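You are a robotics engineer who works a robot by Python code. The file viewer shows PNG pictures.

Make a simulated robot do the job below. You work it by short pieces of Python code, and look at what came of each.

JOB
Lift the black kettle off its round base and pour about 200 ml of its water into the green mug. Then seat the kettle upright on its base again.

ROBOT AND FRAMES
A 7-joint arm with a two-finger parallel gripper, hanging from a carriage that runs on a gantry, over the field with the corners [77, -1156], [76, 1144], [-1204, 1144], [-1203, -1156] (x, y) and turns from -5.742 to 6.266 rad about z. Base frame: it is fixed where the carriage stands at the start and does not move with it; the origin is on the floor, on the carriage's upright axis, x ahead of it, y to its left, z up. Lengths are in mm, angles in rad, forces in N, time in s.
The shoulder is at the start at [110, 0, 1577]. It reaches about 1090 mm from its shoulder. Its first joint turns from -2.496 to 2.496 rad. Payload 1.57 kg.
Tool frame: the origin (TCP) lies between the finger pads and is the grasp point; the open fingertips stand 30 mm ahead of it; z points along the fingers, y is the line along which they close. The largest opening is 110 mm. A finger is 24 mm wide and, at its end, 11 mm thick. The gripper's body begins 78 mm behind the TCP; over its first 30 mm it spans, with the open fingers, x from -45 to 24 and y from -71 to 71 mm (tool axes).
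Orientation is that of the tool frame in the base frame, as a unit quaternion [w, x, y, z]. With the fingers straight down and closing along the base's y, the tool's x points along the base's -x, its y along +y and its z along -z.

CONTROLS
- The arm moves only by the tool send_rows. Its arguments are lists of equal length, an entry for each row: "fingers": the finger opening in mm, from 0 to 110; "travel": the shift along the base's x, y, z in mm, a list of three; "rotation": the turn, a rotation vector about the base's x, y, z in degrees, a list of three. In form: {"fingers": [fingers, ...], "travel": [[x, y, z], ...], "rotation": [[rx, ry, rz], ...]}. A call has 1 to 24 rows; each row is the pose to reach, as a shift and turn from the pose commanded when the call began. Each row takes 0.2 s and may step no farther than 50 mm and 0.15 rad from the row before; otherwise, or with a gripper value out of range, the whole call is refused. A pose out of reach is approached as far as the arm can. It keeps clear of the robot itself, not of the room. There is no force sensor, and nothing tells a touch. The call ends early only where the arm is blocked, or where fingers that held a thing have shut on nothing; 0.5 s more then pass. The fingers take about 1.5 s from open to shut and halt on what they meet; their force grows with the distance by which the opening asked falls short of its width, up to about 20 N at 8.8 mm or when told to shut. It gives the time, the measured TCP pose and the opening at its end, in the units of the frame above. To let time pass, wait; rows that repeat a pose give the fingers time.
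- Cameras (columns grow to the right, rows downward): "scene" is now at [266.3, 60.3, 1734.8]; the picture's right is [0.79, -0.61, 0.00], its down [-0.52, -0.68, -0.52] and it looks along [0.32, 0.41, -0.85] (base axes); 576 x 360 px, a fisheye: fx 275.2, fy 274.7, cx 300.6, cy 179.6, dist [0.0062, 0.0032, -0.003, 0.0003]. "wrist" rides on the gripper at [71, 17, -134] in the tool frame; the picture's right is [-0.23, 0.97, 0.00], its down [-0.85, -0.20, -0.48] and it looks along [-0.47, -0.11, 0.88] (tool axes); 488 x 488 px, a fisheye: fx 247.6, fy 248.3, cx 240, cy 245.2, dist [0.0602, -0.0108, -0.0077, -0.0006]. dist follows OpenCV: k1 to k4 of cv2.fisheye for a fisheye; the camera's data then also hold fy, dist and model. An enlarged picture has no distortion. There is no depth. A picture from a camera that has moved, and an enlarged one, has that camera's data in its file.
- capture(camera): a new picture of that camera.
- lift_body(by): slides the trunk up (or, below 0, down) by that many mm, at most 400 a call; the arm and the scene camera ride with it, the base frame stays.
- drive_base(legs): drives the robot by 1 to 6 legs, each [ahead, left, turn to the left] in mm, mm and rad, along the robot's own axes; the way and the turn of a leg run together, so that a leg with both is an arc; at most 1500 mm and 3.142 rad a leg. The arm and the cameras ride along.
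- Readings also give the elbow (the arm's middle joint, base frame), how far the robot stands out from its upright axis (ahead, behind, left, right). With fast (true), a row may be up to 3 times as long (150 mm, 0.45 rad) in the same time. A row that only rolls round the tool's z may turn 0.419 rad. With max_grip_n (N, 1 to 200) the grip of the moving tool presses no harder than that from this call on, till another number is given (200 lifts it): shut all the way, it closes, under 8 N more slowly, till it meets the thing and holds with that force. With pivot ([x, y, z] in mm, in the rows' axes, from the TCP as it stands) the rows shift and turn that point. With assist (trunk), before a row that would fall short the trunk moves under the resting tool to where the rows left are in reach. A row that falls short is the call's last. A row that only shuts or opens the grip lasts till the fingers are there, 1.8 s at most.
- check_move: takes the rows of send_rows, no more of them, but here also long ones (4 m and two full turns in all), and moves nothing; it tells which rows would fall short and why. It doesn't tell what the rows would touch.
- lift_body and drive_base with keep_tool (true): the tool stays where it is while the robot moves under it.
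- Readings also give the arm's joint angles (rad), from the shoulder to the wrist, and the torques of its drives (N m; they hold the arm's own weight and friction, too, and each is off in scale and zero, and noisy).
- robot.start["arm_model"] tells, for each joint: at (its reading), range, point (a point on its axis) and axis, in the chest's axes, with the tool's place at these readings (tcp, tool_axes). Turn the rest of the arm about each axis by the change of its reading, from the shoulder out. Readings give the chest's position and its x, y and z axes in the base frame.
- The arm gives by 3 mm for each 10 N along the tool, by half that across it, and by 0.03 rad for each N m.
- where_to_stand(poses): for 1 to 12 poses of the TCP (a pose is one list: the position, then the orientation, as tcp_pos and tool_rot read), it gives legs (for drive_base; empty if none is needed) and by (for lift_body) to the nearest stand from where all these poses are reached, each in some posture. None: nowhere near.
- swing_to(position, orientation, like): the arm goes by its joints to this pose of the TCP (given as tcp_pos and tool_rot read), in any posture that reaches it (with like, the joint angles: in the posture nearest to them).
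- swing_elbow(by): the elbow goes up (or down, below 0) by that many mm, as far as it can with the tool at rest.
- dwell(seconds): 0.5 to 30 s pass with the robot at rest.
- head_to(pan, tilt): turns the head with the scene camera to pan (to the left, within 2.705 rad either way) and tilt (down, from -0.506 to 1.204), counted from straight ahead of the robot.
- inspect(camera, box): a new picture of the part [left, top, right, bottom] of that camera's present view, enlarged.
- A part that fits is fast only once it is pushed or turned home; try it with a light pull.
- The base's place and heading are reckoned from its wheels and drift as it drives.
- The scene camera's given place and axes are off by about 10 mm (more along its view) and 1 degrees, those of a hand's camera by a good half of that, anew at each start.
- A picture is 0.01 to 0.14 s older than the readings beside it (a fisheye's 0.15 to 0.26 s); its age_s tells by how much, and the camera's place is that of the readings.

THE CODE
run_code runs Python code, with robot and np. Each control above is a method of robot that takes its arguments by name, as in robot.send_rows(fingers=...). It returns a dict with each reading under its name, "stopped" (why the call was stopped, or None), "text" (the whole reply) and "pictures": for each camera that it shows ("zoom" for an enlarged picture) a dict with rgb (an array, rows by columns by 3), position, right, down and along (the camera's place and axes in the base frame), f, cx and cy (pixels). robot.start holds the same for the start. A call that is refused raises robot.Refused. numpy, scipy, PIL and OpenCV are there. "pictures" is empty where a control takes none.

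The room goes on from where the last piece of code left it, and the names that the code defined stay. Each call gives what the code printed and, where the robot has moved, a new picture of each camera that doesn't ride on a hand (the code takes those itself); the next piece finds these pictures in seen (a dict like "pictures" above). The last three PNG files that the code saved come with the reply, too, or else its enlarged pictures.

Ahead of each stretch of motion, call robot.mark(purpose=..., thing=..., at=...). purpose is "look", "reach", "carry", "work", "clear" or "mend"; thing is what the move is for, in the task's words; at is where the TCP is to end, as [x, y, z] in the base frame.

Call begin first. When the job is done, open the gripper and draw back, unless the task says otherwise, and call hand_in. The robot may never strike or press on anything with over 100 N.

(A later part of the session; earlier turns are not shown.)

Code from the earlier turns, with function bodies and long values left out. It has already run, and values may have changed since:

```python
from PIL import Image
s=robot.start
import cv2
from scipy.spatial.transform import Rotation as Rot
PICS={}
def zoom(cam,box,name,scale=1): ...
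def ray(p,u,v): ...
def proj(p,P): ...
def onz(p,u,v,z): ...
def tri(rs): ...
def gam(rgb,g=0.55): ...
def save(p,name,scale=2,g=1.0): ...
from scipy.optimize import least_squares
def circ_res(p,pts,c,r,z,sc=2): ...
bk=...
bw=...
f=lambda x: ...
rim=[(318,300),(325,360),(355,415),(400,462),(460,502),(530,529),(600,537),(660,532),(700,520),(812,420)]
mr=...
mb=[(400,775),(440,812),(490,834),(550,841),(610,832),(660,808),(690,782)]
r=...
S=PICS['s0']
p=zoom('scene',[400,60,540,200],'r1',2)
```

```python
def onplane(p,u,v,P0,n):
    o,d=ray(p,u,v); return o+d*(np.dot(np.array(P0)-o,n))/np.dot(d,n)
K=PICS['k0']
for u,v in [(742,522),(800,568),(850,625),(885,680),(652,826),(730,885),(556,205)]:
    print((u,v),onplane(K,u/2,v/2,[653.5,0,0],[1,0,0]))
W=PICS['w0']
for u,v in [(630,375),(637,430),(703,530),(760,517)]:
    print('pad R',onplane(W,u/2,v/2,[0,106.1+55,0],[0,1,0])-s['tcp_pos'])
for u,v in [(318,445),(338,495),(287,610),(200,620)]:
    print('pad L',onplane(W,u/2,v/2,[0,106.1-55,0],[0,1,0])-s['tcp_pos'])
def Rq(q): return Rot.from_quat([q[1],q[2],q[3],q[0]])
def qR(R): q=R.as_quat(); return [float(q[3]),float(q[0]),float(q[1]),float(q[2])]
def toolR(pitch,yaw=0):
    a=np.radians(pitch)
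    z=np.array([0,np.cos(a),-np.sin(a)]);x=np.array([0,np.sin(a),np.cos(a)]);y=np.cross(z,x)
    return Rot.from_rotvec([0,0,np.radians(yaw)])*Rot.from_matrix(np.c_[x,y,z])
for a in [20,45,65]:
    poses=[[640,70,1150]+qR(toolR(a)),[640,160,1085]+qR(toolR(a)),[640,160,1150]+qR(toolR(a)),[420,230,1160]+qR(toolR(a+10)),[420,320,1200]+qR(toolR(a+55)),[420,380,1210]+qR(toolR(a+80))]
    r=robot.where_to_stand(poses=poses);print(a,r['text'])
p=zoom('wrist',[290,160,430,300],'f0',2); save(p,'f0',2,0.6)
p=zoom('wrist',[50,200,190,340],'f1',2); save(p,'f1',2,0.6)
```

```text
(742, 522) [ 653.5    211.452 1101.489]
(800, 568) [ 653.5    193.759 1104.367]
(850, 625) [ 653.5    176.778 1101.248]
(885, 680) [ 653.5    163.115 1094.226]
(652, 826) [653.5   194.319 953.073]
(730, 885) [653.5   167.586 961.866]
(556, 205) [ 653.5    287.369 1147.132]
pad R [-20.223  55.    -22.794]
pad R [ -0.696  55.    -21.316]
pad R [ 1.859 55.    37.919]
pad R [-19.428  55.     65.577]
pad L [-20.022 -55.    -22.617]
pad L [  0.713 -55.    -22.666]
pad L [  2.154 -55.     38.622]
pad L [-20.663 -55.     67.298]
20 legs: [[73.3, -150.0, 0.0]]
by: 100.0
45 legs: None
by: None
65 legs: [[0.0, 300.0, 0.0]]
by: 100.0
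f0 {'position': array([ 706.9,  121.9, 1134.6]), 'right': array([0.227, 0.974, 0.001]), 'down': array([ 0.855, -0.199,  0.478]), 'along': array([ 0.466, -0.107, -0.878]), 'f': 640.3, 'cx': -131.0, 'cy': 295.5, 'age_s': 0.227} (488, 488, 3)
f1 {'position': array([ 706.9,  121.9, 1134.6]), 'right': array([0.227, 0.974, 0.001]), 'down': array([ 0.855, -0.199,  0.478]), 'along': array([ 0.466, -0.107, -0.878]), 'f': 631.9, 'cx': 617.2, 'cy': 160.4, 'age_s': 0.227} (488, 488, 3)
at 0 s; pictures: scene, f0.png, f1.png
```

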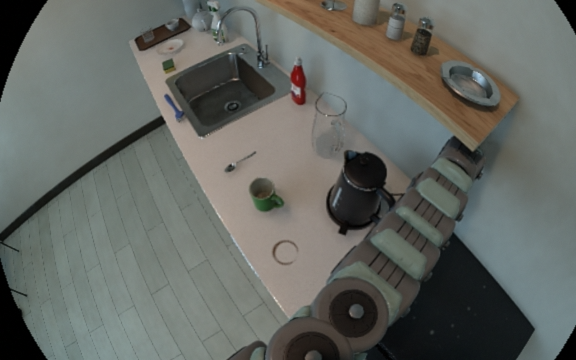

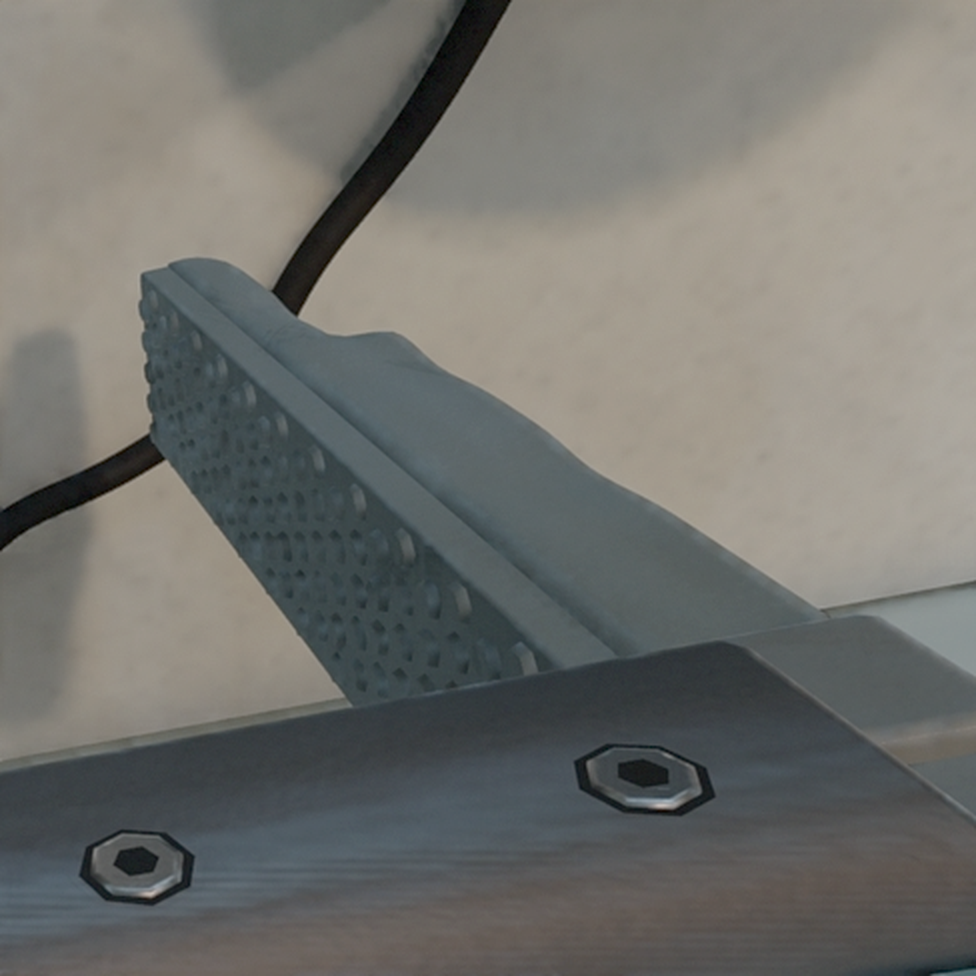

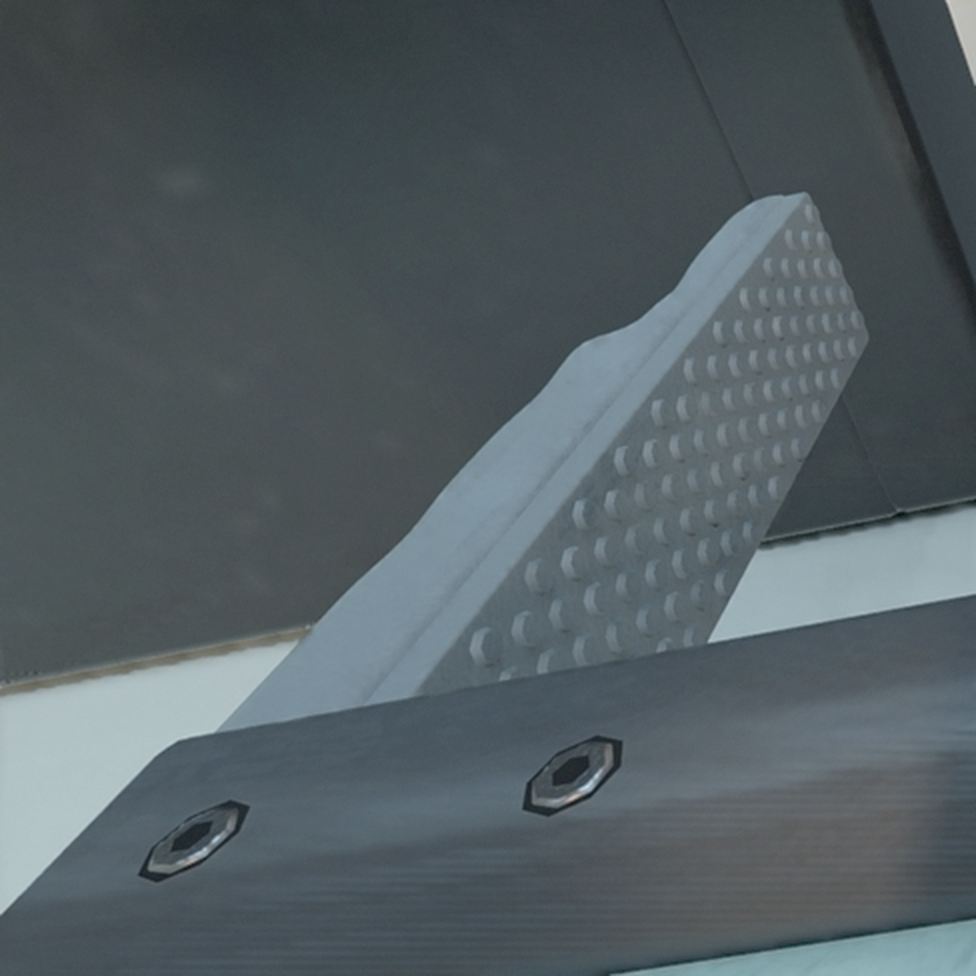

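```python
R0=Rq(s['tool_rot']);T0=np.array(s['tcp_pos'])
def corr(p,x):
    # x: translation (cam axes) 3, rotvec (cam axes) 3
    M=np.c_[p['right'],p['down'],p['along']]
    q=dict(p); q['position']=np.array(p['position'])+M@x[:3]
    M2=M@Rot.from_rotvec(x[3:6]).as_matrix()
    q['right'],q['down'],q['along']=M2.T
    return q
def fres(x):
    res=[];w=x[6]
    for nm,y,pts in [('f0',55,[(141,273),(151,440),(558,668),(352,706)]),('f1',-55,[(806,193),(868,340),(415,695),(708,642)])]:
        p=corr(PICS[nm],x);pts=(np.array(pts)+.5)/2-.5
        for i,sx in enumerate([w,-w]):
            a=proj(p,T0+R0.apply([sx,y,30]))[0];b=proj(p,T0+R0.apply([sx,y,-40]))[0]
            res+=list((a-pts[i])/1.0); d=(b-a)/np.linalg.norm(b-a); e=pts[2+i]-a
            res.append((d[0]*e[1]-d[1]*e[0])/1.0)
    return np.r_[res,x[:3]/7,x[3:6]/0.01,(w-12)/1]
r=least_squares(fres,[0,0,0,0,0,0,12]);print(r.x,np.degrees(r.x[3:6]),r.fun); XW=r.x[:6]
print(corr(PICS['w0'],XW)['position']-PICS['w0']['position'])
for z in [910,920,930]:
    r2=least_squares(lambda x:circ_res(corr(PICS['wz0'],XW),bw,x[:2],x[2],z),[650,280,90]);print(z,r2.x)
def mkrows(poses,P0,Rc,fing=110):
    return dict(fingers=[fing]*len(poses) if np.isscalar(fing) else list(fing),travel=[list(map(float,np.array(P)-P0)) for P,R in poses],rotation=[list(map(float,np.degrees((R*Rc.inv()).as_rotvec()))) for P,R in poses])
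for a in [0,20,45,65,85]:
    poses=[([760,20,1040],R0),([640,50,1150],toolR(a)),([640,160,1085],toolR(a)),([640,160,1150],toolR(a)),([420,230,1160],toolR(a+10)),([420,320,1200],toolR(a+55)),([420,380,1210],toolR(a+80))]
    r=robot.check_move(**mkrows(poses,T0,R0));print(a,r['text']);
print({k:v for k,v in r.items() if k!='pictures'})
```

```text
[ 3.155  5.48  10.224  0.002 -0.005  0.001 11.505] [ 0.141 -0.265  0.074] [-1.32  -0.381 -0.07   1.127  1.065  0.332 -0.185  0.068  0.242 -0.05  -0.789 -0.1    0.451  0.783  1.461  0.247 -0.462  0.129 -0.495]
[10.167  0.883 -6.352]
910 [639.721 281.469  97.827]
920 [643.265 274.198  93.345]
930 [646.809 266.927  88.862]
0 would fall short: row 2, 3, 4, 5, 6, 7 (row 2: the arm can't take that pose from this posture; short by 125.0 mm and 1.606 rad; the last pose is in reach with the trunk moved by 100.0 mm; with assist the robot looks for a place from which the rows are in reach)
20 would fall short: row 5, 6, 7 (row 5: joint 2, 3 at its end (1 is at the shoulder); short by 230.0 mm and 0.192 rad; no clear posture reaches the last pose from here; it does with the tool turned by [-0.192, 0.175, -0.035] rad about the base axes; with assist the robot looks for a place from which the rows are in reach)
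45 would fall short: row 2, 3, 4, 5, 6, 7 (row 2: joint 3, 6 at its end (1 is at the shoulder); short by 24.0 mm and 0.227 rad; another posture of the arm reaches the last pose; with assist the robot looks for a place from which the rows are in reach)
65 would fall short: row 2, 3, 4, 5, 6, 7 (row 2: joint 3, 6 at its end (1 is at the shoulder); short by 54.0 mm and 0.524 rad; no clear posture reaches the last pose from here; it does with the tool turned by [0.262, 0.0, 0.0] rad about the base axes; with assist the robot looks for a place from which the rows are in reach)
85 would fall short: row 2, 3, 4, 5, 6, 7 (row 2: joint 3, 6 at its end (1 is at the shoulder); short by 77.0 mm and 0.716 rad; no clear posture reaches the last pose from here; it does with the tool turned by [0.524, 0.0, 0.0] rad about the base axes; with assist the robot looks for a place from which the rows are in reach)
{'stopped': None, 'text': 'would fall short: row 2, 3, 4, 5, 6, 7 (row 2: joint 3, 6 at its end (1 is at the shoulder); short by 77.0 mm and 0.716 rad; no clear posture reaches the last pose from here; it does with the tool turned by [0.524, 0.0, 0.0] rad about the base axes; with assist the robot looks for a place from which the rows are in reach)', 'would fall short': 'row 2, 3, 4, 5, 6, 7 (row 2: joint 3, 6 at its end (1 is at the shoulder); short by 77.0 mm and 0.716 rad; no clear posture reaches the last pose from here; it does with the tool turned by [0.524, 0.0, 0.0] rad about the base axes; with assist the robot looks for a place from which the rows are in reach)'}
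at 0 s; pictures: scene
```

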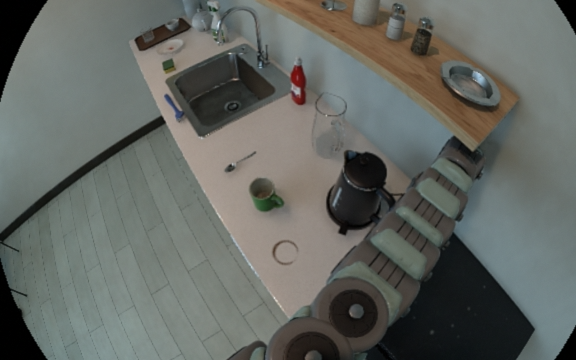

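```python
LIM=np.array(s['arm_model']['range'])
def rx(a):c,s_=np.cos(a),np.sin(a);return np.array([[1,0,0],[0,c,-s_],[0,s_,c]])
def ry(a):c,s_=np.cos(a),np.sin(a);return np.array([[c,0,s_],[0,1,0],[-s_,0,c]])
def rz(a):c,s_=np.cos(a),np.sin(a);return np.array([[c,-s_,0],[s_,c,0],[0,0,1]])
def fk(q,ch=(0,0,1492.3,0)):
    R=rz(ch[3]);P=np.array(ch[:3],float)+R@[110,0,0];R=R@rz(-q[0]);pts=[P]
    def go(l):
        nonlocal P
        P=P-R[:,2]*l;pts.append(P)
    for i in range(3):R=R@ry(-q[1]);go(65)
    for i in range(2):R=R@rx(-q[2]);go(65)
    for i in range(4):R=R@ry(-q[3]);go(65)
    R=R@rz(-q[4]);go(60)
    for i in range(3):R=R@ry(-q[5]);go(65 if i<2 else 60)
    R=R@rz(-q[6]);go(173)
    return P,R@np.diag([-1,1,-1]),np.array(pts)
q0=np.array(s['arm_model']['at'])
P,R,pts=fk(q0,(0,0,0,0));print(P,R,pts[[2,4,8,9,12,13]])
def rectify(p,P0,eu,ev,ur,vr,ppm=4):
    U,V=np.meshgrid(np.arange(ur[0],ur[1],1/ppm),np.arange(vr[1],vr[0],-1/ppm))
    X=np.array(P0)+U.reshape(-1,1)*np.array(eu)+V.reshape(-1,1)*np.array(ev)
    uv=proj(p,X).astype(np.float32)
    if p.get('model')!='fisheye': uv[(X-p['position'])@p['along']<1]=-10
    im=cv2.remap(gam(p['rgb'],0.55),uv[:,0].reshape(U.shape),uv[:,1].reshape(U.shape),cv2.INTER_CUBIC)
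    ov=im.copy()
    for u in range(int(np.ceil(ur[0]/20))*20,int(ur[1]),20):
        x=int((u-ur[0])*ppm);cv2.line(ov,(x,0),(x,im.shape[0]),(255,255,0),1)
    for v in range(int(np.ceil(vr[0]/20))*20,int(vr[1]),20):
        y=int((vr[1]-v)*ppm);cv2.line(ov,(0,y),(im.shape[1],y),(255,255,0),1)
    im=cv2.addWeighted(im,.7,ov,.3,0)
    for u in range(int(np.ceil(ur[0]/20))*20,int(ur[1]),20): cv2.putText(im,str(u),(int((u-ur[0])*ppm)+2,12),0,.45,(255,0,0),1)
    for v in range(int(np.ceil(vr[0]/20))*20,int(vr[1]),20): cv2.putText(im,str(v),(2,int((vr[1]-v)*ppm)-2),0,.45,(255,0,0),1)
    return im
a=rectify(corr(PICS['wz1'],XW),[643,0,0],[0,1,0],[0,0,1],(100,240),(890,1150))
b=rectify(K,[656,0,0],[0,1,0],[0,0,1],(100,240),(890,1150))
Image.fromarray(np.hstack([a,b])).save('rect.png')
print('switch',onz(K,322/2,980/2,935))
p=zoom('scene',[395,150,455,210],'c0',2); save(p,'c0',2,0.6)
print(proj(p,[[730,123,1128],[792,177,1078]])*2)
```

```text
[ 778.983  105.154 -490.744] [[-1.     0.     0.001]
 [ 0.     1.     0.001]
 [-0.001  0.001 -1.   ]] [[ 190.659   12.674  -96.567]
 [ 317.297   32.562 -118.181]
 [ 571.675   72.444 -153.799]
 [ 635.641   82.473 -159.521]
 [ 778.81   104.976 -257.744]
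 [ 778.855  105.022 -317.744]]
switch [556.855 220.334 935.   ]
c0 {'position': array([ 266.3,   60.3, 1734.8]), 'right': array([ 0.793, -0.609,  0.   ]), 'down': array([-0.52 , -0.677, -0.52 ]), 'along': array([ 0.317,  0.413, -0.854]), 'f': 2111.7, 'cx': -754.0, 'cy': 284.3, 'age_s': 0.207} (576, 576, 3)
[[507.527 766.251]
 [376.461 511.71 ]]
at 0 s; pictures: rect.png, c0.png
```

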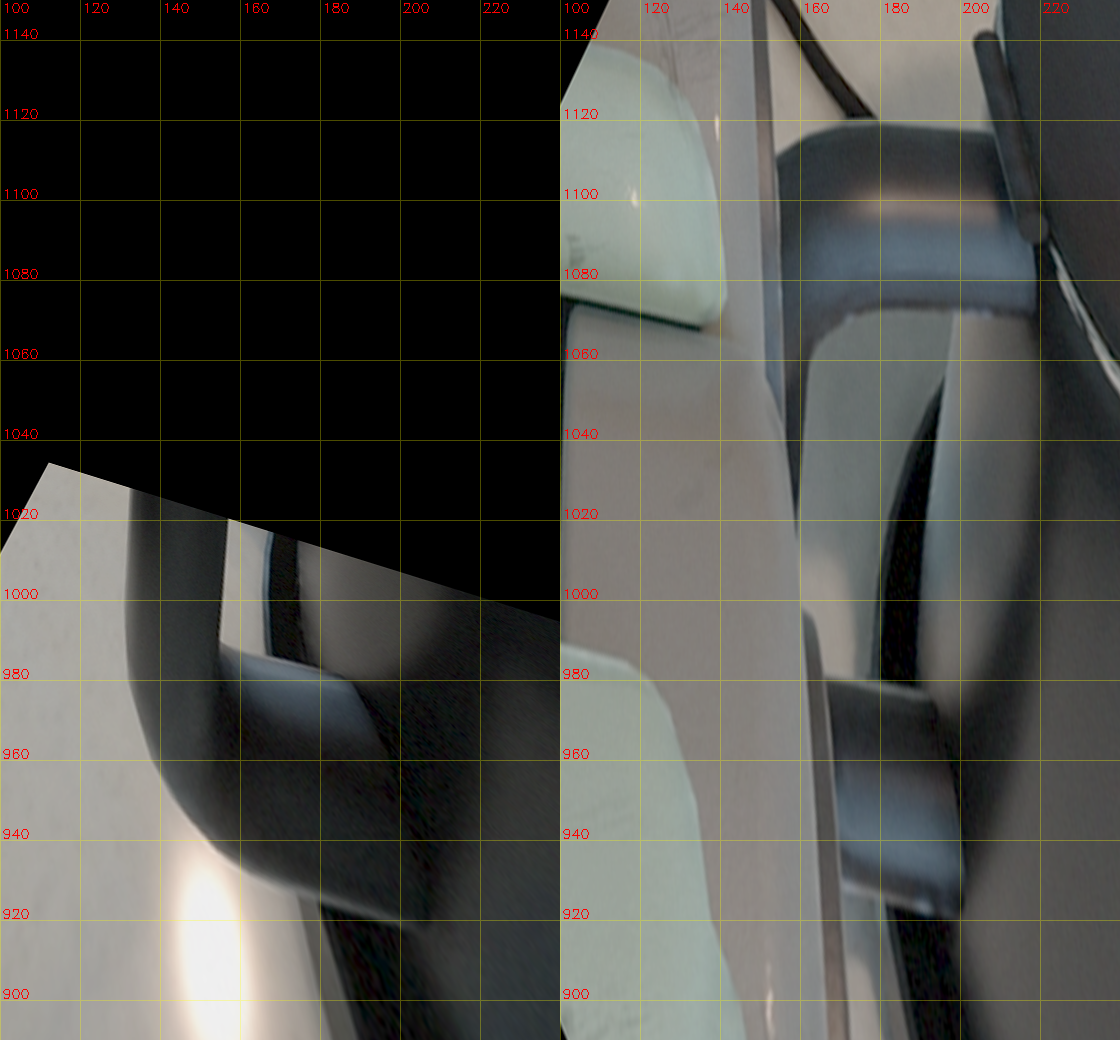

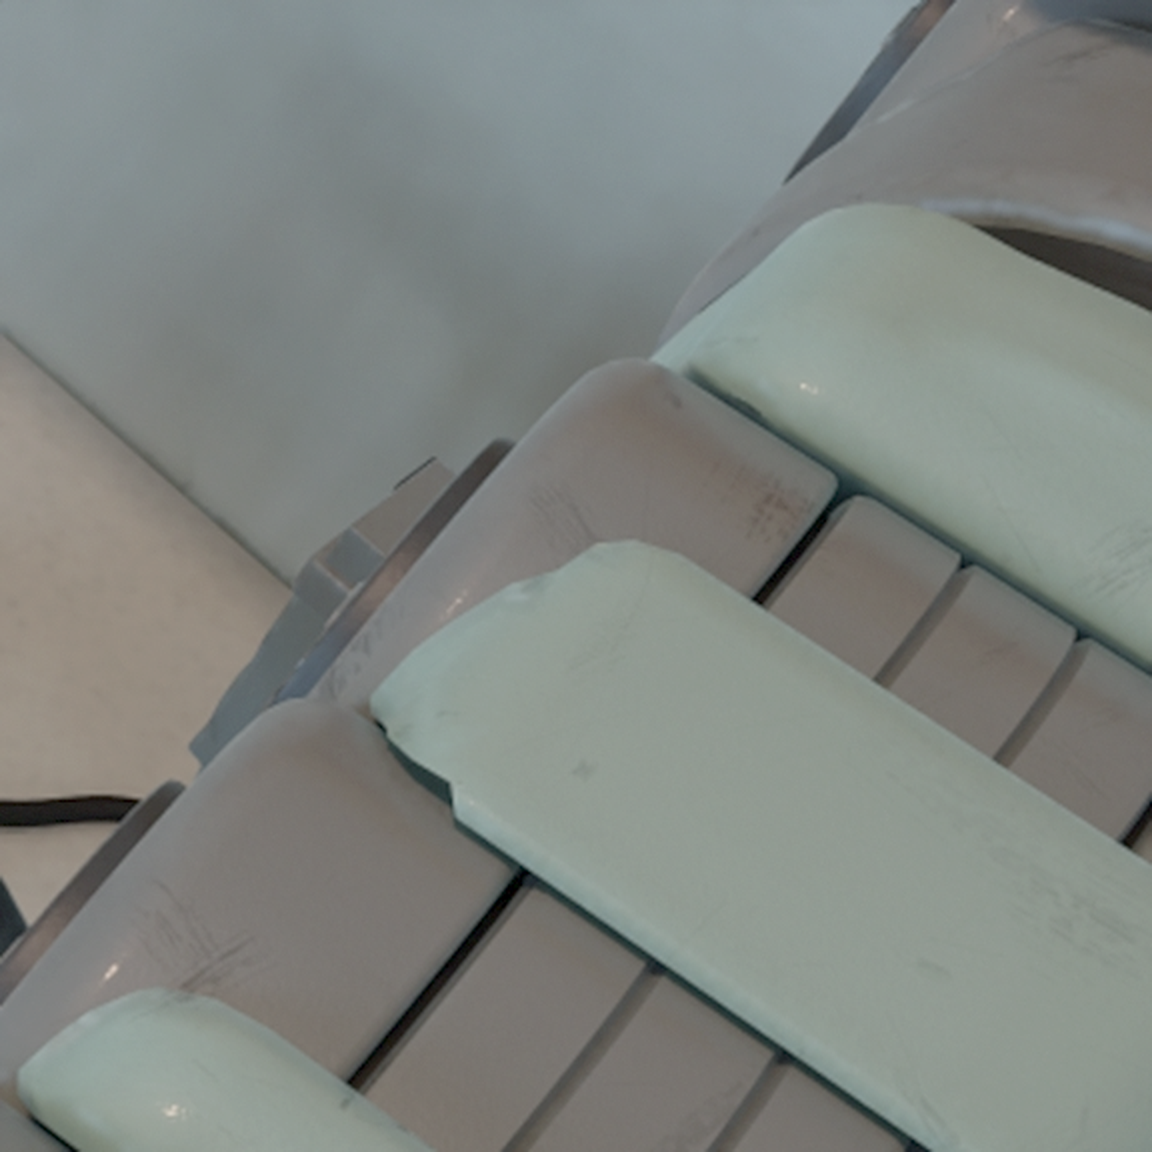

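```python
import time
MID=LIM.mean(1);HALF=(LIM[:,1]-LIM[:,0])/2
def ik(P,R,ch,qi,wm=3.0):
    Rm=R.as_matrix()
    def f(q):
        p,r,_=fk(q,ch)
        return np.r_[p-P,300*Rot.from_matrix(r@Rm.T).as_rotvec(),wm*((q-MID)/HALF)**4]
    r=least_squares(f,np.clip(qi,LIM[:,0]+1e-4,LIM[:,1]-1e-4),bounds=(LIM[:,0],LIM[:,1]),max_nfev=40)
    return r.x,np.linalg.norm(r.fun[:6])
KC=np.array([643,274,908.]);LIP=np.array([643,358,1111.]);MUG=np.array([414,467,995.])
def kpose(lip,tilt,yaw,G,RG):
    Rk=Rot.from_rotvec([0,0,np.radians(yaw)])*Rot.from_rotvec([-np.radians(tilt),0,0])
    return np.array(lip)+Rk.apply(G-LIP),Rk*RG
def path(G,pitch,yaw):
    RG=toolR(pitch);d=np.array([-np.sin(np.radians(yaw)),np.cos(np.radians(yaw)),0])
    out=[(G-RG.apply([0,0,80]),RG),(G,RG),(G+[0,0,50],RG)]
    L=MUG-20*d
    out.append(kpose([*((L+LIP)/2)[:2],1150],12,yaw/2,G,RG))
    for t,z in [(35,1100),(50,1060),(65,1025),(77,1015),(88,1012)]:
        out.append(kpose([L[0],L[1],z],t,yaw,G,RG))
    return out
def shelfd(pts):
    P=np.vstack([pts,(pts[1:]+pts[:-1])/2]);lo=np.array([640,80,1405]);hi=np.array([900,1500,1440])
    return np.linalg.norm(np.maximum(np.maximum(lo-P,P-hi),0),axis=1).min()
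def evalp(ps,ch,verbose=False,qi=None):
    q=np.array([0,.3,-.2,.15,-.8,-.5,0.]) if qi is None else qi;ms=[];es=[];sd=[]
    for P,R in ps:
        q,e=ik(P,R,ch,q);m=np.abs((q-MID)/HALF);ms.append(m.max());es.append(e);pts=fk(q,ch)[2];sd.append(shelfd(pts))
        if verbose:print(np.round(P),q,round(e,1),round(sd[-1]),np.round(pts[8]))
    return max(es),max(ms),min(sd)
G=np.array([643,165,973.])
t=time.time();print(evalp(path(G,45,50),(0,0,1492,0),True));print(time.time()-t)
print(evalp(path(G,45,50),(0,0,1600,0),True))
for yaw in [30,45,60,75]:
  for dz in [0,80,160]:
    ps=[([760,20,1040-dz/2],R0)]+[(P-[0,0,dz],R) for P,R in path(G,45,yaw)]
    print(yaw,dz,robot.check_move(**mkrows(ps,T0,R0))['text'][:150])
```

```text
[ 643.  108. 1030.] [ 1.019  0.15  -0.615  0.249 -0.261 -0.681  1.378] 0.4 241 [ 432.  -32. 1229.]
[643. 165. 973.] [ 0.75   0.155 -0.476  0.266 -0.04  -0.636  1.429] 0.1 255 [ 427.    1. 1181.]
[ 643.  165. 1023.] [ 0.768  0.149 -0.547  0.298 -0.163 -0.681  1.453] 0.2 214 [ 429.   13. 1211.]
[ 628.  209. 1055.] [ 0.864  0.424 -0.613  0.014  0.294 -0.525  1.483] 0.3 100 [ 502.  -25. 1335.]
[ 611.  302. 1098.] [ 0.489  0.523 -0.625  0.012  0.172 -0.545  1.47 ] 0.3 27 [ 498.  116. 1407.]
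[ 605.  306. 1119.] [ 0.303  0.646 -0.628 -0.072  0.279 -0.486  1.585] 20.9 47 [ 477.  182. 1467.]
[ 588.  321. 1142.] [ 0.127  0.646 -0.628 -0.065  0.035 -0.53   1.791] 37.2 93 [ 438.  244. 1469.]
[ 566.  340. 1172.] [-0.031  0.646 -0.628 -0.06  -0.143 -0.582  1.935] 41.8 142 [ 395.  293. 1471.]
[ 540.  361. 1200.] [-0.185  0.646 -0.628 -0.065 -0.286 -0.626  2.044] 37.4 189 [ 348.  333. 1469.]
(np.float64(41.783352795403914), np.float64(0.9999999999999999), np.float64(26.751492949253276))
0.25815796852111816
[ 643.  108. 1030.] [ 1.098  0.229 -0.506  0.077  0.046 -0.506  1.34 ] 0.1 239 [ 437.  -91. 1298.]
[643. 165. 973.] [ 0.76   0.324 -0.366 -0.033  0.444 -0.368  1.237] 0.1 231 [ 474.  -75. 1296.]
[ 643.  165. 1023.] [ 0.834  0.422 -0.453 -0.133  0.7   -0.313  1.166] 0.0 195 [ 497.  -89. 1365.]
[ 628.  209. 1055.] [ 0.573  0.453 -0.43  -0.085  0.437 -0.406  1.238] 0.0 73 [ 531.   -8. 1408.]
[ 611.  302. 1098.] [ 0.316  0.512 -0.521 -0.078  0.149 -0.424  1.379] 0.1 22 [ 510.  137. 1471.]
[ 605.  306. 1119.] [ 0.247  0.615 -0.628 -0.153  0.199 -0.355  1.596] 0.4 63 [ 470.  193. 1522.]
[ 588.  321. 1142.] [ 0.026  0.646 -0.628 -0.184  0.027 -0.364  1.874] 12.7 114 [ 424.  263. 1535.]
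[ 566.  340. 1172.] [-0.129  0.646 -0.628 -0.179 -0.15  -0.423  2.087] 17.7 161 [ 379.  309. 1536.]
[ 540.  361. 1200.] [-0.275  0.646 -0.628 -0.18  -0.266 -0.479  2.235] 12.0 203 [ 331.  345. 1536.]
(np.float64(17.734123299032884), np.float64(0.9999999999999998), np.float64(21.508962539578825))
30 0 would fall short: row 5, 6, 7, 8, 9, 10 (row 5: joint 2, 3, 4 at its end (1 is at the shoulder); short by 58.0 mm and 0.279 rad; the last pose is in r
30 80 would fall short: row 6, 7, 8, 9, 10 (row 6: joint 2, 3, 4 at its end (1 is at the shoulder); short by 73.0 mm and 0.436 rad; the last pose is in reac
30 160 would fall short: row 6, 7, 8, 9, 10 (row 6: joint 2, 3, 4 at its end (1 is at the shoulder); short by 20.0 mm and 0.122 rad; another posture of the a
45 0 would fall short: row 6, 7, 8, 9, 10 (row 6: joint 2, 3 at its end (1 is at the shoulder); short by 83.0 mm and 0.489 rad; the last pose is in reach w
45 80 would fall short: row 7, 8, 9, 10 (row 7: joint 2, 3 at its end (1 is at the shoulder); short by 20.0 mm and 0.227 rad; another posture of the arm rea
45 160 every row is in reach
60 0 would fall short: row 9, 10 (row 9: joint 3, 6 at its end (1 is at the shoulder); short by 42.0 mm and 0.209 rad; another posture of the arm reaches t
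60 80 would fall short: row 9, 10 (row 9: joint 2, 3 at its end (1 is at the shoulder); short by 43.0 mm and 0.209 rad; another posture of the arm reaches t
60 160 every row is in reach
75 0 would fall short: row 6 (row 6: the arm can't take that pose from this posture; short by 57.0 mm and 0.244 rad; another posture of the arm reaches the
75 80 would fall short: row 5, 6 (row 5: the arm can't take that pose from this posture; short by 5.0 mm and 0.035 rad; another posture of the arm reaches t
75 160 would fall short: row 5, 6, 7 (row 5: the arm can't take that pose from this posture; short by 38.0 mm and 0.314 rad; another posture of the arm reach
at 0 s; pictures: scene
```

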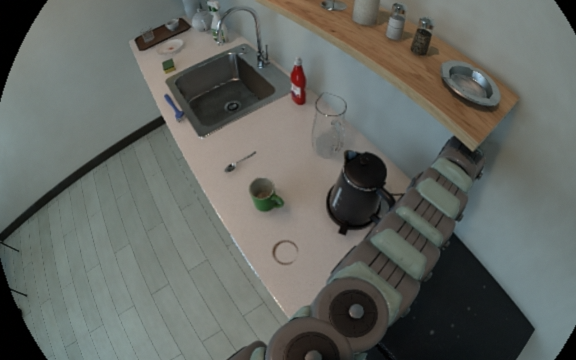

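```python
def fkj(q,ch):
    R=rz(ch[3]);P=np.array(ch[:3],float)+R@[110,0,0];pts=[P];H=[(0,P,-R[:,2])];R=R@rz(-q[0])
    for j,ax,l in [(1,1,65)]*3+[(2,0,65)]*2+[(3,1,65)]*4+[(4,2,60),(5,1,65),(5,1,65),(5,1,60),(6,2,173)]:
        H.append((j,P,-R[:,ax]));R=R@(rx,ry,rz)[ax](-q[j]);P=P-R[:,2]*l;pts.append(P)
    A=np.array([h[2] for h in H]);O=np.array([h[1] for h in H]);C=np.c_[np.cross(A,P-O),300*A]
    J=np.zeros((7,6));np.add.at(J,[h[0] for h in H],C)
    return P,R*[-1,1,-1],np.array(pts),J.T
def ik(P,R,ch,qi,n=25):
    Rm=R.as_matrix();q=np.array(qi,float)
    for it in range(n):
        p,r,_,J=fkj(q,ch);e=np.r_[P-p,300*cv2.Rodrigues(Rm@r.T)[0].ravel()]
        u=(q-MID)/HALF;g=3*u**3;D=np.diag(9*u**2/HALF)
        dq=np.linalg.solve(J.T@J+D@D+30*np.eye(7),J.T@e-D@g)
        dq*=min(1,0.25/np.abs(dq/HALF).max());q=q+dq
        if np.abs(dq).max()<2e-3:break
    return q,np.linalg.norm(e)
t=time.time();res=[]
for yaw in [0,15,30,45]:
    ps=path(G,45,yaw)
    for x in [-240,-180,-120,-60,0,60]:
        for y in [-200,-100,0,100,200,300]:
            for z in [1490,1570,1650]:
                e,m,sd=evalp(ps,(x,y,z,0));res.append((yaw,x,y,z,e,m,sd))
res=np.array(res);print(time.time()-t)
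ok=res[res[:,4]<3]
for yaw in [0,15,30,45]:
    o=ok[ok[:,0]==yaw];print(o[np.argsort(o[:,5])][:8])
```

```text
15.933030128479004
[[   0.      60.    -100.    1650.       0.213    1.142  188.493]
 [   0.      60.    -100.    1570.       0.763    1.227  189.805]
 [   0.      60.     200.    1570.       1.336    1.231  164.896]
 [   0.      60.       0.    1650.       0.369    1.238  189.012]
 [   0.      60.     200.    1490.       1.044    1.246  162.099]
 [   0.       0.    -100.    1490.       0.225    1.31   191.373]
 [   0.      60.    -100.    1490.       0.362    1.313  190.408]
 [   0.       0.       0.    1570.       0.262    1.321  190.922]]
[[  15.      60.    -100.    1650.       0.177    1.122  157.292]
 [  15.      60.     200.    1570.       1.336    1.173  131.633]
 [  15.      60.    -100.    1570.       0.763    1.214  157.52 ]
 [  15.      60.       0.    1650.       0.369    1.238  157.191]
 [  15.       0.    -100.    1650.       0.634    1.243  114.458]
 [  15.      60.     200.    1490.       0.563    1.256  130.85 ]
 [  15.       0.    -100.    1490.       0.418    1.263  162.927]
 [  15.       0.       0.    1570.       0.605    1.286  161.287]]
[[  30.     -60.    -100.    1570.       0.268    0.947   94.234]
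 [  30.       0.    -100.    1650.       0.257    0.98    84.438]
 [  30.     -60.    -100.    1490.       0.267    1.046  103.942]
 [  30.      60.    -100.    1650.       0.582    1.063   96.556]
 [  30.       0.    -100.    1490.       0.318    1.152  103.04 ]
 [  30.      60.    -100.    1570.       0.763    1.162   95.392]
 [  30.       0.    -100.    1570.       0.519    1.164   84.488]
 [  30.      60.     200.    1570.       1.336    1.165  104.329]]
[[  45.       0.    -100.    1650.       0.05     0.765   38.991]
 [  45.     -60.    -100.    1570.       0.183    0.831   40.102]
 [  45.       0.    -100.    1570.       0.13     0.86    41.673]
 [  45.     -60.    -100.    1490.       0.115    0.864   45.259]
 [  45.      60.    -100.    1650.       0.148    0.954   43.813]
 [  45.       0.    -100.    1490.       0.225    0.96    46.491]
 [  45.     -60.       0.    1570.       0.248    1.019   42.955]
 [  45.     -60.       0.    1490.       0.574    1.054   47.448]]
at 0 s; pictures: none, as the robot has not moved
```

```python
cs=np.array([656.4,275.2])
def sil(p,u,v,c):
    o,d=ray(p,u,v);return o,d
sp=[(318,268),(285,340),(250,412),(222,470),(195,535),(180,585),(173,630),(757,620),(745,680),(725,735),(702,785)]
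def silres(x,pts):
    out=[]
    for u,v in pts:
        zs=np.arange(925,1112,2.);o,d=ray(K,u/2-.25,v/2-.25);P=o+np.outer((zs-o[2])/d[2],d)
        rr=np.hypot(P[:,0]-cs[0],P[:,1]-cs[1])-(x[0]+(x[1]-x[0])*(zs-920)/191);out.append((rr.min(),zs[rr.argmin()]))
    return np.array(out)
r=least_squares(lambda x:silres(x,sp)[:,0],[80,62]);print(r.x,silres(r.x,sp).T);rb,rt=r.x
def oncone(p,u,v):
    zs=np.arange(1111,900,-.1);o,d=ray(p,u,v);P=o+np.outer((zs-o[2])/d[2],d)
    rr=np.hypot(P[:,0]-cs[0],P[:,1]-cs[1])-(rb+(rt-rb)*(zs-920)/191+.5);return P[np.argmax(rr<0)]
for u,v in [(475,695),(506,618),(542,527)]: print(oncone(PICS['g0'],u/2,v/2))
# retained volume against tilt
def ketvol(z0=918,wall=3,lipf=80,lipz=1111):
    g=2.0;X,Y,Z=np.meshgrid(np.arange(-85,85,g)+g/2,np.arange(-85,85,g)+g/2,np.arange(z0,1111,g)+g/2)
    m=np.hypot(X,Y)<rb+(rt-rb)*(Z-920)/191-wall
    Y,Z=Y[m],Z[m]
    return lambda t:((-(Y-lipf)*np.sin(np.radians(t))+(Z-lipz)*np.cos(np.radians(t)))<0).sum()*g**3/1e3,lambda z:(Z<z).sum()*g**3/1e3
v1,vz=ketvol();v2,_=ketvol(lipf=59)
print([(z,round(vz(z))) for z in range(940,1040,10)])
print([(t,round(v1(t)),round(v2(t))) for t in range(40,95,5)])
for u,v in [(345,92),(352,108),(328,262),(578,100),(722,513),(810,452)]:print(onz(K,u/2,v/2,1111)[:2]-cs)
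```

```text
[82.626 62.119] [[  -0.834   -0.664    0.028    0.579    0.056   -1.502   -1.933    0.67     2.26     1.44    -0.1  ]
 [1093.    1057.    1017.     983.     941.     925.     925.    1007.     975.     941.     925.   ]]
[579.936 296.382 955.2  ]
[583.272 295.903 986.   ]
[ 586.936  295.49  1020.   ]
[(940, 428), (950, 614), (960, 794), (970, 970), (980, 1141), (990, 1307), (1000, 1467), (1010, 1624), (1020, 1775), (1030, 1922)]
[(40, 2083, 2322), (45, 1896, 2181), (50, 1629, 2001), (55, 1322, 1764), (60, 1020, 1478), (65, 748, 1197), (70, 510, 930), (75, 308, 687), (80, 147, 467), (85, 38, 274), (90, 0, 116)]
[ 2.943 84.635]
[ 0.891 79.745]
[-36.128  48.12 ]
[48.619 46.355]
[-10.677 -61.448]
[ 18.146 -62.506]
at 0 s; pictures: none, as the robot has not moved
```

```python
def dvec(yaw):return np.array([-np.sin(np.radians(yaw)),np.cos(np.radians(yaw)),0])
def RK(tilt,yaw):return Rot.from_rotvec([0,0,np.radians(yaw)])*Rot.from_rotvec([-np.radians(tilt),0,0])
def path(G,pitch,yaw):
    RG=toolR(pitch)
    out=[(G-RG.apply([0,0,90]),RG),(G,RG),(G+[0,0,40],RG),(G+[-65,35,75],RK(20,yaw*.3)*RG)]
    for t,z,dy in [(50,1055,-20),(62,1028,-6),(72,1015,0),(86,1012,0)]:
        L=MUG-20*dvec(yaw+dy);out.append(kpose([L[0],L[1],z],t,yaw+dy,G,RG))
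    return out
def visib(ch,yaw,tilt,pts,tcp):
    head=np.array([ch[0]+220*np.cos(ch[3]),ch[1]+220*np.sin(ch[3]),ch[2]+243]);dd=(MUG-head)*[1,1,0];cam=head+76*dd/np.linalg.norm(dd)
    a=np.linspace(0,2*np.pi,36,endpoint=False);E=MUG+np.c_[37*np.cos(a),37*np.sin(a),-43+0*a]
    D=cam-E;D/=np.linalg.norm(D,axis=1)[:,None]
    top=E+D*(43/D[:,2:]);vis=np.linalg.norm((top-MUG)[:,:2],axis=1)<37;n0=vis.sum()
    X=E[:,None]+D[:,None]*np.arange(40,900,8)[None,:,None]
    L=MUG-20*dvec(yaw);L[2]=1014
    Xk=RK(tilt,yaw).inv().apply((X-L).reshape(-1,3)).reshape(X.shape)+LIP-KC
    rad=np.hypot(Xk[...,0],Xk[...,1]);h=Xk[...,2]
    vis&=~(((rad<84-22*h/203)&(h>0)&(h<213))|((np.hypot(Xk[...,0],Xk[...,1]-62)<22)&(h>170)&(h<203))|((rad<40)&(h>0)&(h<238))).any(1)
    A=np.vstack([pts[:-1],(pts[1:]+pts[:-1])/2])
    vis&=~(np.linalg.norm(X[:,:,None]-A,axis=-1)<65).any((1,2))
    return vis.sum()/n0
t=time.time();res=[]
for nm,(Gc,pitch) in enumerate([(np.array([643,165,973.]),45),(np.array([643,172,1005.]),45)]):
  for yaw in [40,50,60,70]:
    ps=path(Gc,pitch,yaw)
    for sx in [0,40,77,120]:
        for sy in [-200,-150,-100,-50,0,50]:
            for z in [1490,1570,1640]:
                ch=(sx-110,sy,z,0);q=np.array([0,.3,-.2,.15,-.8,-.5,0.]);Q=[];es=[];PT=[]
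                for P,R in ps:
                    q,e=ik(P,R,ch,q);Q.append(q);es.append(e);PT.append(fkj(q,ch)[2])
                m=np.abs((np.array(Q)-MID)/HALF).max()
                if max(es)<2 and m<1.05:
                    res.append((nm,yaw,sx,sy,z,m,min(map(shelfd,PT)),*[visib((sx-110*np.cos(h),sy-110*np.sin(h),z,h),yaw,72,PT[6],0) for h in [0,.8,1.57]]))
res=np.array(res);print(time.time()-t)
for nm in [0,1]:
  for yaw in [40,50,60,70]:
    o=res[(res[:,1]==yaw)&(res[:,0]==nm)];print(np.round(o[np.argsort(o[:,5])][:12],2))
```

```text
17.477777004241943
[]
[[   0.     50.     40.   -100.   1490.      0.96  106.92    0.      0.      0.  ]
 [   0.     50.    120.   -100.   1640.      1.02   79.87    0.      0.      0.  ]
 [   0.     50.    120.   -150.   1570.      1.03   82.57    0.      0.      0.  ]
 [   0.     50.     77.   -100.   1570.      1.05   91.35    0.      0.      0.  ]]
[[   0.     60.    120.   -100.   1640.      0.86   76.04    0.      0.      0.  ]
 [   0.     60.     77.   -100.   1570.      0.89   88.16    0.      0.      0.  ]
 [   0.     60.     40.   -100.   1490.      0.93   98.03    0.      0.      0.  ]
 [   0.     60.    120.   -150.   1570.      0.93   79.44    0.      0.      0.  ]
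 [   0.     60.    120.   -150.   1490.      0.94   97.98    0.      0.      0.  ]
 [   0.     60.     77.    -50.   1570.      1.     83.05    0.      0.      0.  ]
 [   0.     60.    120.    -50.   1640.      1.     69.99    0.53    0.      0.  ]
 [   0.     60.     40.    -50.   1490.      1.     97.96    0.14    0.      0.  ]
 [   0.     60.    120.   -100.   1570.      1.     98.03    0.      0.      0.  ]
 [   0.     60.    120.    -50.   1570.      1.05   98.05    0.      0.      0.5 ]]
[[   0.     70.    120.   -100.   1640.      0.84   70.51    0.      0.      0.  ]
 [   0.     70.    120.    -50.   1640.      0.88   66.4     0.      0.      0.  ]
 [   0.     70.    120.   -100.   1570.      0.89   72.34    0.07    0.      0.  ]
 [   0.     70.     77.    -50.   1570.      0.91   72.91    0.      0.      0.  ]
 [   0.     70.    120.   -100.   1490.      0.96   74.69    0.29    0.      0.  ]
 [   0.     70.     40.    -50.   1490.      0.96   74.8     0.      0.      0.  ]
 [   0.     70.     77.      0.   1570.      0.97   72.78    0.      0.      0.5 ]
 [   0.     70.    120.     50.   1640.      0.97   74.15    0.25    0.53    0.75]
 [   0.     70.    120.    -50.   1570.      0.98   75.2     0.      0.      0.19]
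 [   0.     70.     40.      0.   1490.      1.02   75.69    0.      0.      0.  ]
 [   0.     70.     77.      0.   1490.      1.03   77.24    0.      0.      0.33]
 [   0.     70.    120.      0.   1570.      1.05   75.08    0.      0.41    1.  ]]
[]
[[   1.     50.     40.   -100.   1570.      0.87   79.96    0.      0.      0.  ]
 [   1.     50.     77.   -100.   1640.      0.9    75.07    0.07    0.      0.  ]
 [   1.     50.      0.    -50.   1490.      0.92   85.93    0.43    0.      0.  ]
 [   1.     50.     40.   -100.   1490.      1.01   85.35    0.29    0.      0.  ]
 [   1.     50.     77.   -100.   1570.      1.04   75.34    0.67    0.      0.  ]
 [   1.     50.    120.   -100.   1640.      1.04   64.16    0.6     0.      0.  ]]
[[   1.     60.     77.   -100.   1640.      0.79   71.21    0.      0.      0.  ]
 [   1.     60.     40.   -100.   1570.      0.81   76.23    0.      0.      0.  ]
 [   1.     60.      0.    -50.   1490.      0.83   81.46    0.5     0.      0.  ]
 [   1.     60.     40.    -50.   1570.      0.87   74.27    0.33    0.      0.  ]
 [   1.     60.      0.      0.   1490.      0.87   80.16    0.57    0.      0.  ]
 [   1.     60.     77.    -50.   1640.      0.89   67.22    0.27    0.      0.  ]
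 [   1.     60.    120.   -100.   1640.      0.91   60.28    0.33    0.      0.  ]
 [   1.     60.     77.   -100.   1570.      0.95   71.88    0.27    0.      0.  ]
 [   1.     60.    120.   -150.   1490.      0.97   93.11    0.36    0.      0.  ]
 [   1.     60.     40.   -100.   1490.      0.98   80.85    0.29    0.      0.  ]
 [   1.     60.    120.   -100.   1570.      1.02   90.37    0.67    0.      0.  ]
 [   1.     60.     40.      0.   1570.      1.02   72.54    0.      0.      0.  ]]
[[   1.     70.      0.    -50.   1490.      0.81   77.22    0.21    0.      0.  ]
 [   1.     70.     77.    -50.   1640.      0.82   63.11    0.13    0.      0.  ]
 [   1.     70.     40.    -50.   1570.      0.84   70.8     0.4     0.      0.  ]
 [   1.     70.      0.      0.   1490.      0.88   76.09    0.43    0.      0.  ]
 [   1.     70.    120.   -100.   1640.      0.9    56.43    0.13    0.      0.  ]
 [   1.     70.    120.   -100.   1570.      0.91   84.46    0.47    0.      0.  ]
 [   1.     70.    120.    -50.   1640.      0.93   51.98    0.73    0.      0.  ]
 [   1.     70.     40.      0.   1570.      0.93   69.19    0.      0.      0.  ]
 [   1.     70.     77.   -100.   1570.      0.93   67.97    0.27    0.      0.  ]
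 [   1.     70.     77.    -50.   1570.      0.97   63.07    0.2     0.      0.  ]
 [   1.     70.    120.   -150.   1490.      0.98   84.52    0.14    0.      0.  ]
 [   1.     70.    120.      0.   1640.      0.99   84.43    0.      0.      0.53]]
at 0 s; pictures: none, as the robot has not moved
```

```python
def solve(ps,ch,q=None):
    q=np.array([0,.3,-.2,.15,-.8,-.5,1.]) if q is None else q;Q=[];es=[];PT=[]
    for P,R in ps:
        q,e=ik(P,R,ch,q,40);Q.append(q);es.append(e);PT.append(fkj(q,ch)[2])
    m=np.abs((np.array(Q)-MID)/HALF).max()
    return (m if max(es)<2 else 9.99),np.array(Q),PT
SY=[-100,-50,0,50,100,150,200,300,400]
ps=path(G,45,40)[:2]
print('grasp; columns sy',SY)
for z in [1350,1420,1490,1560]:
    for sx in [40,77,120,180]:
        print(z,sx,' '.join('%5.2f'%solve(ps,(sx-110,sy,z,0))[0] for sy in SY))
SY=[0,50,100,150,200,300,400]
print('pour',SY)
for yaw in [25,40,55]:
  ps=path(G,45,yaw)[4:]
  for z in [1560,1650]:
    for sx in [-60,0,40,77,120]:
        o=[]
        for sy in SY:
            m,Q,PT=solve(ps,(sx-110,sy,z,0))
            o.append('%4.2f/%3d/%s'%(m,min(map(shelfd,PT)),''.join(str(int(9.9*visib((sx-110*np.cos(h),sy-110*np.sin(h),z,h),yaw,72,PT[2],0))) for h in [0,.8,1.57])) if m<1.3 else ' '*12)
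        print(yaw,z,'%4d'%sx,' | '.join(o))
```

```text
grasp; columns sy [-100, -50, 0, 50, 100, 150, 200, 300, 400]
1350 40  0.88  0.91  0.88  0.86  0.84  0.86  0.89  9.99  9.99
1350 77  1.09  1.11  1.09  1.07  1.02  0.94  0.88  0.97  9.99
1350 120  0.93  0.96  1.00  1.04  1.22  1.16  1.07  0.93  9.99
1350 180  1.28  1.31  1.34  1.36  1.37  1.36  1.30  1.07  0.99
1420 40  0.82  0.87  0.84  0.77  0.78  0.81  0.85  9.99  9.99
1420 77  1.03  1.05  1.04  0.99  0.91  0.81  0.82  9.99  9.99
1420 120  0.89  0.92  0.95  1.21  1.16  1.03  0.93  0.88  9.99
1420 180  1.23  1.25  1.27  1.29  1.30  1.29  1.25  0.93  0.98
1490 40  0.76  0.74  0.70  0.70  0.73  0.78  9.99  9.99  9.99
1490 77  0.94  0.96  0.93  0.86  0.77  0.74  0.78  9.99  9.99
1490 120  0.86  0.91  1.11  1.11  1.06  0.88  0.74  0.86  9.99
1490 180  0.81  1.18  1.20  1.21  1.22  1.21  1.15  0.80  9.99
1560 40  9.99  0.62  0.65  9.99  9.99  9.99  9.99  9.99  9.99
1560 77  0.80  0.78  0.72  0.65  0.67  0.72  9.99  9.99  9.99
1560 120  0.95  0.98  1.00  0.98  0.78  0.68  0.72  9.99  9.99
1560 180  0.78  0.86  1.11  1.12  1.12  1.10  0.81  0.77  9.99
pour [0, 50, 100, 150, 200, 300, 400]
25 1560  -60 1.06/179/356 | 1.06/179/004 | 1.06/179/000 | 1.06/179/000 | 1.05/179/000 | 1.05/179/000 | 1.04/179/000
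25 1560    0 1.09/179/000 | 1.08/179/000 | 1.06/179/000 | 1.05/179/000 | 1.04/179/000 | 1.04/179/000 | 1.04/179/000
25 1560   40 1.11/179/000 | 1.08/179/000 | 1.05/179/000 | 1.04/179/000 | 1.03/179/000 | 1.03/179/000 | 1.03/179/000
25 1560   77 1.13/179/000 | 1.08/179/000 | 1.04/179/000 | 1.03/179/000 | 1.02/179/000 | 1.02/179/000 | 1.02/179/001
25 1560  120 1.13/179/000 | 1.09/179/000 | 1.03/179/000 | 1.02/179/000 | 1.03/179/000 | 1.03/179/000 | 1.03/179/001
25 1650  -60 0.95/179/046 | 0.96/179/016 | 0.96/179/003 | 0.96/179/001 | 0.96/179/000 | 0.95/179/000 | 0.94/179/000
25 1650    0 0.97/179/003 | 1.00/179/000 | 0.97/179/000 | 0.96/179/000 | 0.96/179/000 | 0.95/179/000 | 0.95/179/000
25 1650   40 1.03/179/000 | 1.01/179/000 | 0.97/179/000 | 0.96/179/000 | 0.96/179/000 | 0.95/179/000 | 0.95/179/000
25 1650   77 1.05/179/000 | 1.02/179/000 | 0.97/179/000 | 0.96/179/000 | 0.96/179/000 | 0.95/179/000 | 0.95/179/000
25 1650  120 1.07/179/000 | 1.02/179/000 | 0.98/179/000 | 0.96/179/000 | 0.96/179/000 | 0.95/179/000 | 0.95/179/000
40 1560  -60 0.98/142/079 | 1.01/142/379 | 1.03/142/004 | 1.03/142/001 | 1.03/142/000 | 1.03/142/000 | 1.01/142/000
40 1560    0 1.05/142/005 | 1.05/142/000 | 1.05/142/000 | 1.05/142/000 | 1.04/142/000 | 1.04/142/000 | 1.03/142/000
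40 1560   40 1.06/142/000 | 1.05/142/000 | 1.05/142/000 | 1.05/142/000 | 1.04/142/000 | 1.04/142/000 | 1.03/142/001
40 1560   77 1.06/142/000 | 1.05/142/000 | 1.05/142/000 | 1.04/142/000 | 1.03/142/000 | 1.03/142/000 | 1.03/142/002
40 1560  120 1.05/142/000 | 1.05/142/000 | 1.04/142/000 | 1.03/142/000 | 1.02/142/000 | 1.02/142/000 | 1.06/142/002
40 1650  -60 0.83/142/047 | 0.89/142/358 | 0.91/142/027 | 0.92/142/004 | 0.92/142/001 | 0.92/142/000 | 0.90/142/000
40 1650    0 0.94/142/017 | 0.95/142/003 | 0.95/142/000 | 0.95/142/000 | 0.95/142/000 | 0.94/142/000 | 0.93/142/000
40 1650   40 0.96/142/003 | 0.96/142/000 | 0.96/142/000 | 0.96/142/000 | 0.95/142/000 | 0.95/142/000 | 0.94/142/000
40 1650   77 0.96/142/000 | 0.96/142/000 | 0.96/142/000 | 0.96/142/000 | 0.95/142/000 | 0.95/142/000 | 0.95/142/000
40 1650  120 0.98/142/000 | 0.96/142/000 | 0.96/142/000 | 0.96/142/000 | 0.95/142/000 | 0.95/142/000 | 0.97/142/000
55 1560  -60              | 0.87/111/199 | 0.87/111/039 | 0.91/111/004 | 0.95/111/001 | 0.96/111/000 | 0.92/111/000
55 1560    0 0.95/111/059 | 1.00/111/003 | 1.02/111/000 | 1.03/111/000 | 1.03/111/000 | 1.03/111/000 | 1.02/111/100
55 1560   40 1.02/111/003 | 1.03/111/000 | 1.04/111/000 | 1.04/111/000 | 1.04/111/000 | 1.03/111/000 | 1.03/111/112
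55 1560   77 1.04/111/000 | 1.05/111/000 | 1.04/111/000 | 1.04/111/000 | 1.04/111/000 | 1.03/111/000 | 1.03/111/023
55 1560  120 1.05/111/000 | 1.05/111/000 | 1.04/111/000 | 1.04/111/000 | 1.03/111/000 | 1.03/111/001 | 1.08/111/012
55 1650  -60              |              | 0.78/111/059 | 0.98/111/699 | 0.80/111/003 | 0.83/111/000 | 1.17/111/899
55 1650    0 0.83/109/069 | 0.88/111/006 | 0.90/111/003 | 0.92/111/000 | 0.92/111/000 | 0.92/111/000 | 0.91/111/000
55 1650   40 0.91/111/006 | 0.93/111/001 | 0.94/111/000 | 0.94/111/000 | 0.94/111/000 | 0.94/111/000 | 0.93/111/000
55 1650   77 0.94/111/002 | 0.95/111/000 | 0.95/111/000 | 0.95/111/000 | 0.95/111/000 | 0.94/111/000 | 0.94/111/000
55 1650  120 0.95/111/000 | 0.95/111/000 | 0.95/111/000 | 0.95/111/000 | 0.95/111/000 | 0.95/111/000 | 0.98/111/000
at 0 s; pictures: none, as the robot has not moved
```

```python
def path(G,pitch,yaw,lift=100):
    RG=toolR(pitch)
    out=[(G-RG.apply([0,0,100]),RG),(G,RG),(G+[0,0,lift+30],RG),(G+[-45,55,155],RK(25,yaw*.45)*RG)]
    for t,z,dy in [(50,1055,-10),(62,1028,-2),(72,1015,0),(86,1012,0)]:
        L=MUG-20*dvec(yaw+dy);out.append(kpose([L[0],L[1],z],t,yaw+dy,G,RG))
    return out
for sx in [-60,-30,0]:
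  for sy in [-40,0,50]:
    print(sx,sy,'grasp',[round(float(solve(path(G,45,45)[:2],(sx-110,sy,z,0))[0]),2) for z in [1400,1430,1460,1490,1520]])
    for yaw in [40,50]:
      o=[]
      for z in [1570,1610,1645]:
        m,Q,PT=solve(path(G,45,yaw)[2:],(sx-110,sy,z,0))
        o.append('%4.2f/%3d/%s'%(m,min(map(shelfd,PT)),' '.join(''.join(str(int(9.9*visib((sx-110*np.cos(h),sy-110*np.sin(h),z,h),yaw,tt,PT[k],0))) for h in [0,.8,1.2,1.57]) for k,tt in [(4,72),(5,86)])))
      print('     ',yaw,' | '.join(o))
m,Q,PT=solve(path(G,45,48)[2:],(-20-110,0,1630,0));print(Q)
for p_ in PT:print(np.round(p_[[2,4,6,8,10,12]]).tolist(),round(shelfd(p_)))
```

```text
-60 -40 grasp [9.99, 9.99, 9.99, 9.99, 9.99]
      40 9.99/ 60/0027 0000 | 9.99/ 65/0037 0000 | 9.99/ 70/0037 0000
      50 9.99/ 60/0047 0000 | 9.99/ 65/0047 0000 | 9.99/ 70/0038 0000
-60 0 grasp [9.99, 9.99, 9.99, 9.99, 9.99]
      40 9.99/ 54/0779 0004 | 9.99/ 59/0000 5000 | 9.99/ 65/0003 1000
      50 9.99/ 53/0000 6000 | 9.99/ 58/0049 5000 | 9.99/ 64/0049 2000
-60 50 grasp [9.99, 9.99, 9.99, 9.99, 9.99]
      40 9.99/ 56/0000 5100 | 9.99/ 60/0000 5000 | 9.99/ 59/0000 3000
      50 9.99/ 54/2999 0000 | 9.99/ 53/1799 0000 | 9.99/ 59/0000 4000
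-30 -40 grasp [0.77, 9.99, 9.99, 9.99, 9.99]
      40 9.99/ 41/0777 0001 | 9.99/ 46/0000 3000 | 9.99/ 50/0267 0000
      50 9.99/ 37/0001 5000 | 9.99/ 44/0028 5000 | 9.99/ 52/0038 0000
-30 0 grasp [0.79, 9.99, 9.99, 9.99, 9.99]
      40 9.99/ 41/4778 0037 | 9.99/ 40/2677 0016 | 9.99/ 45/0000 4000
      50 9.99/ 35/1799 0000 | 9.99/ 41/0000 5000 | 9.99/ 45/0679 0001
-30 50 grasp [9.99, 9.99, 9.99, 9.99, 9.99]
      40 9.99/ 42/6678 0146 | 9.99/ 41/5568 0034 | 9.99/ 40/4557 0034
      50 9.99/ 35/0157 1000 | 9.99/ 34/5799 0146 | 9.99/ 40/0000 2000
0 -40 grasp [0.75, 0.73, 0.71, 9.99, 9.99]
      40 0.89/ 39/2677 0005 | 0.82/ 38/1677 0003 | 9.99/ 40/0000 4000
      50 0.83/ 33/0789 0004 | 0.80/ 32/0779 0002 | 9.99/ 33/0000 5000
0 0 grasp [0.77, 0.75, 0.73, 9.99, 9.99]
      40 1.01/ 40/6767 0045 | 0.92/ 39/5567 0035 | 9.99/ 40/0000 4000
      50 0.88/ 33/5789 0047 | 0.80/ 32/4789 0036 | 9.99/ 33/0000 4000
0 50 grasp [0.79, 0.77, 0.76, 9.99, 9.99]
      40 1.13/ 40/5458 0134 | 9.99/ 32/4457 0033 | 9.99/ 40/0000 3300
      50 1.10/ 34/6679 0136 | 9.99/ 32/5569 0135 | 9.99/ 33/0000 3300
[[ 0.019  0.379  0.044  0.062  0.75  -0.509  1.357]
 [-0.04   0.469 -0.093 -0.01   0.318 -0.477  1.364]
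 [ 0.046  0.461 -0.343 -0.011 -0.21  -0.461  1.579]
 [-0.156  0.459 -0.298  0.002 -0.41  -0.471  1.575]
 [-0.163  0.458 -0.368 -0.    -0.605 -0.491  1.699]
 [-0.249  0.471 -0.42  -0.022 -0.804 -0.533  1.897]]
[[49.0, -1.0, 1522.0], [167.0, -6.0, 1468.0], [286.0, -20.0, 1417.0], [410.0, -34.0, 1382.0], [532.0, -47.0, 1359.0], [615.0, 2.0, 1278.0]] 146
[[62.0, 3.0, 1534.0], [189.0, 14.0, 1513.0], [314.0, 44.0, 1491.0], [439.0, 73.0, 1467.0], [558.0, 101.0, 1442.0], [627.0, 146.0, 1347.0]] 35
[[61.0, -4.0, 1532.0], [185.0, 12.0, 1509.0], [288.0, 90.0, 1489.0], [390.0, 168.0, 1467.0], [487.0, 243.0, 1443.0], [555.0, 286.0, 1346.0]] 102
[[59.0, 12.0, 1532.0], [180.0, 51.0, 1508.0], [273.0, 139.0, 1487.0], [366.0, 228.0, 1467.0], [455.0, 313.0, 1448.0], [532.0, 353.0, 1356.0]] 118
[[59.0, 13.0, 1532.0], [177.0, 56.0, 1508.0], [256.0, 157.0, 1489.0], [335.0, 259.0, 1470.0], [412.0, 356.0, 1452.0], [492.0, 397.0, 1364.0]] 154
[[60.0, 20.0, 1534.0], [172.0, 76.0, 1515.0], [231.0, 191.0, 1500.0], [289.0, 306.0, 1479.0], [344.0, 415.0, 1456.0], [428.0, 455.0, 1371.0]] 200
at 0 s; pictures: none, as the robot has not moved
```

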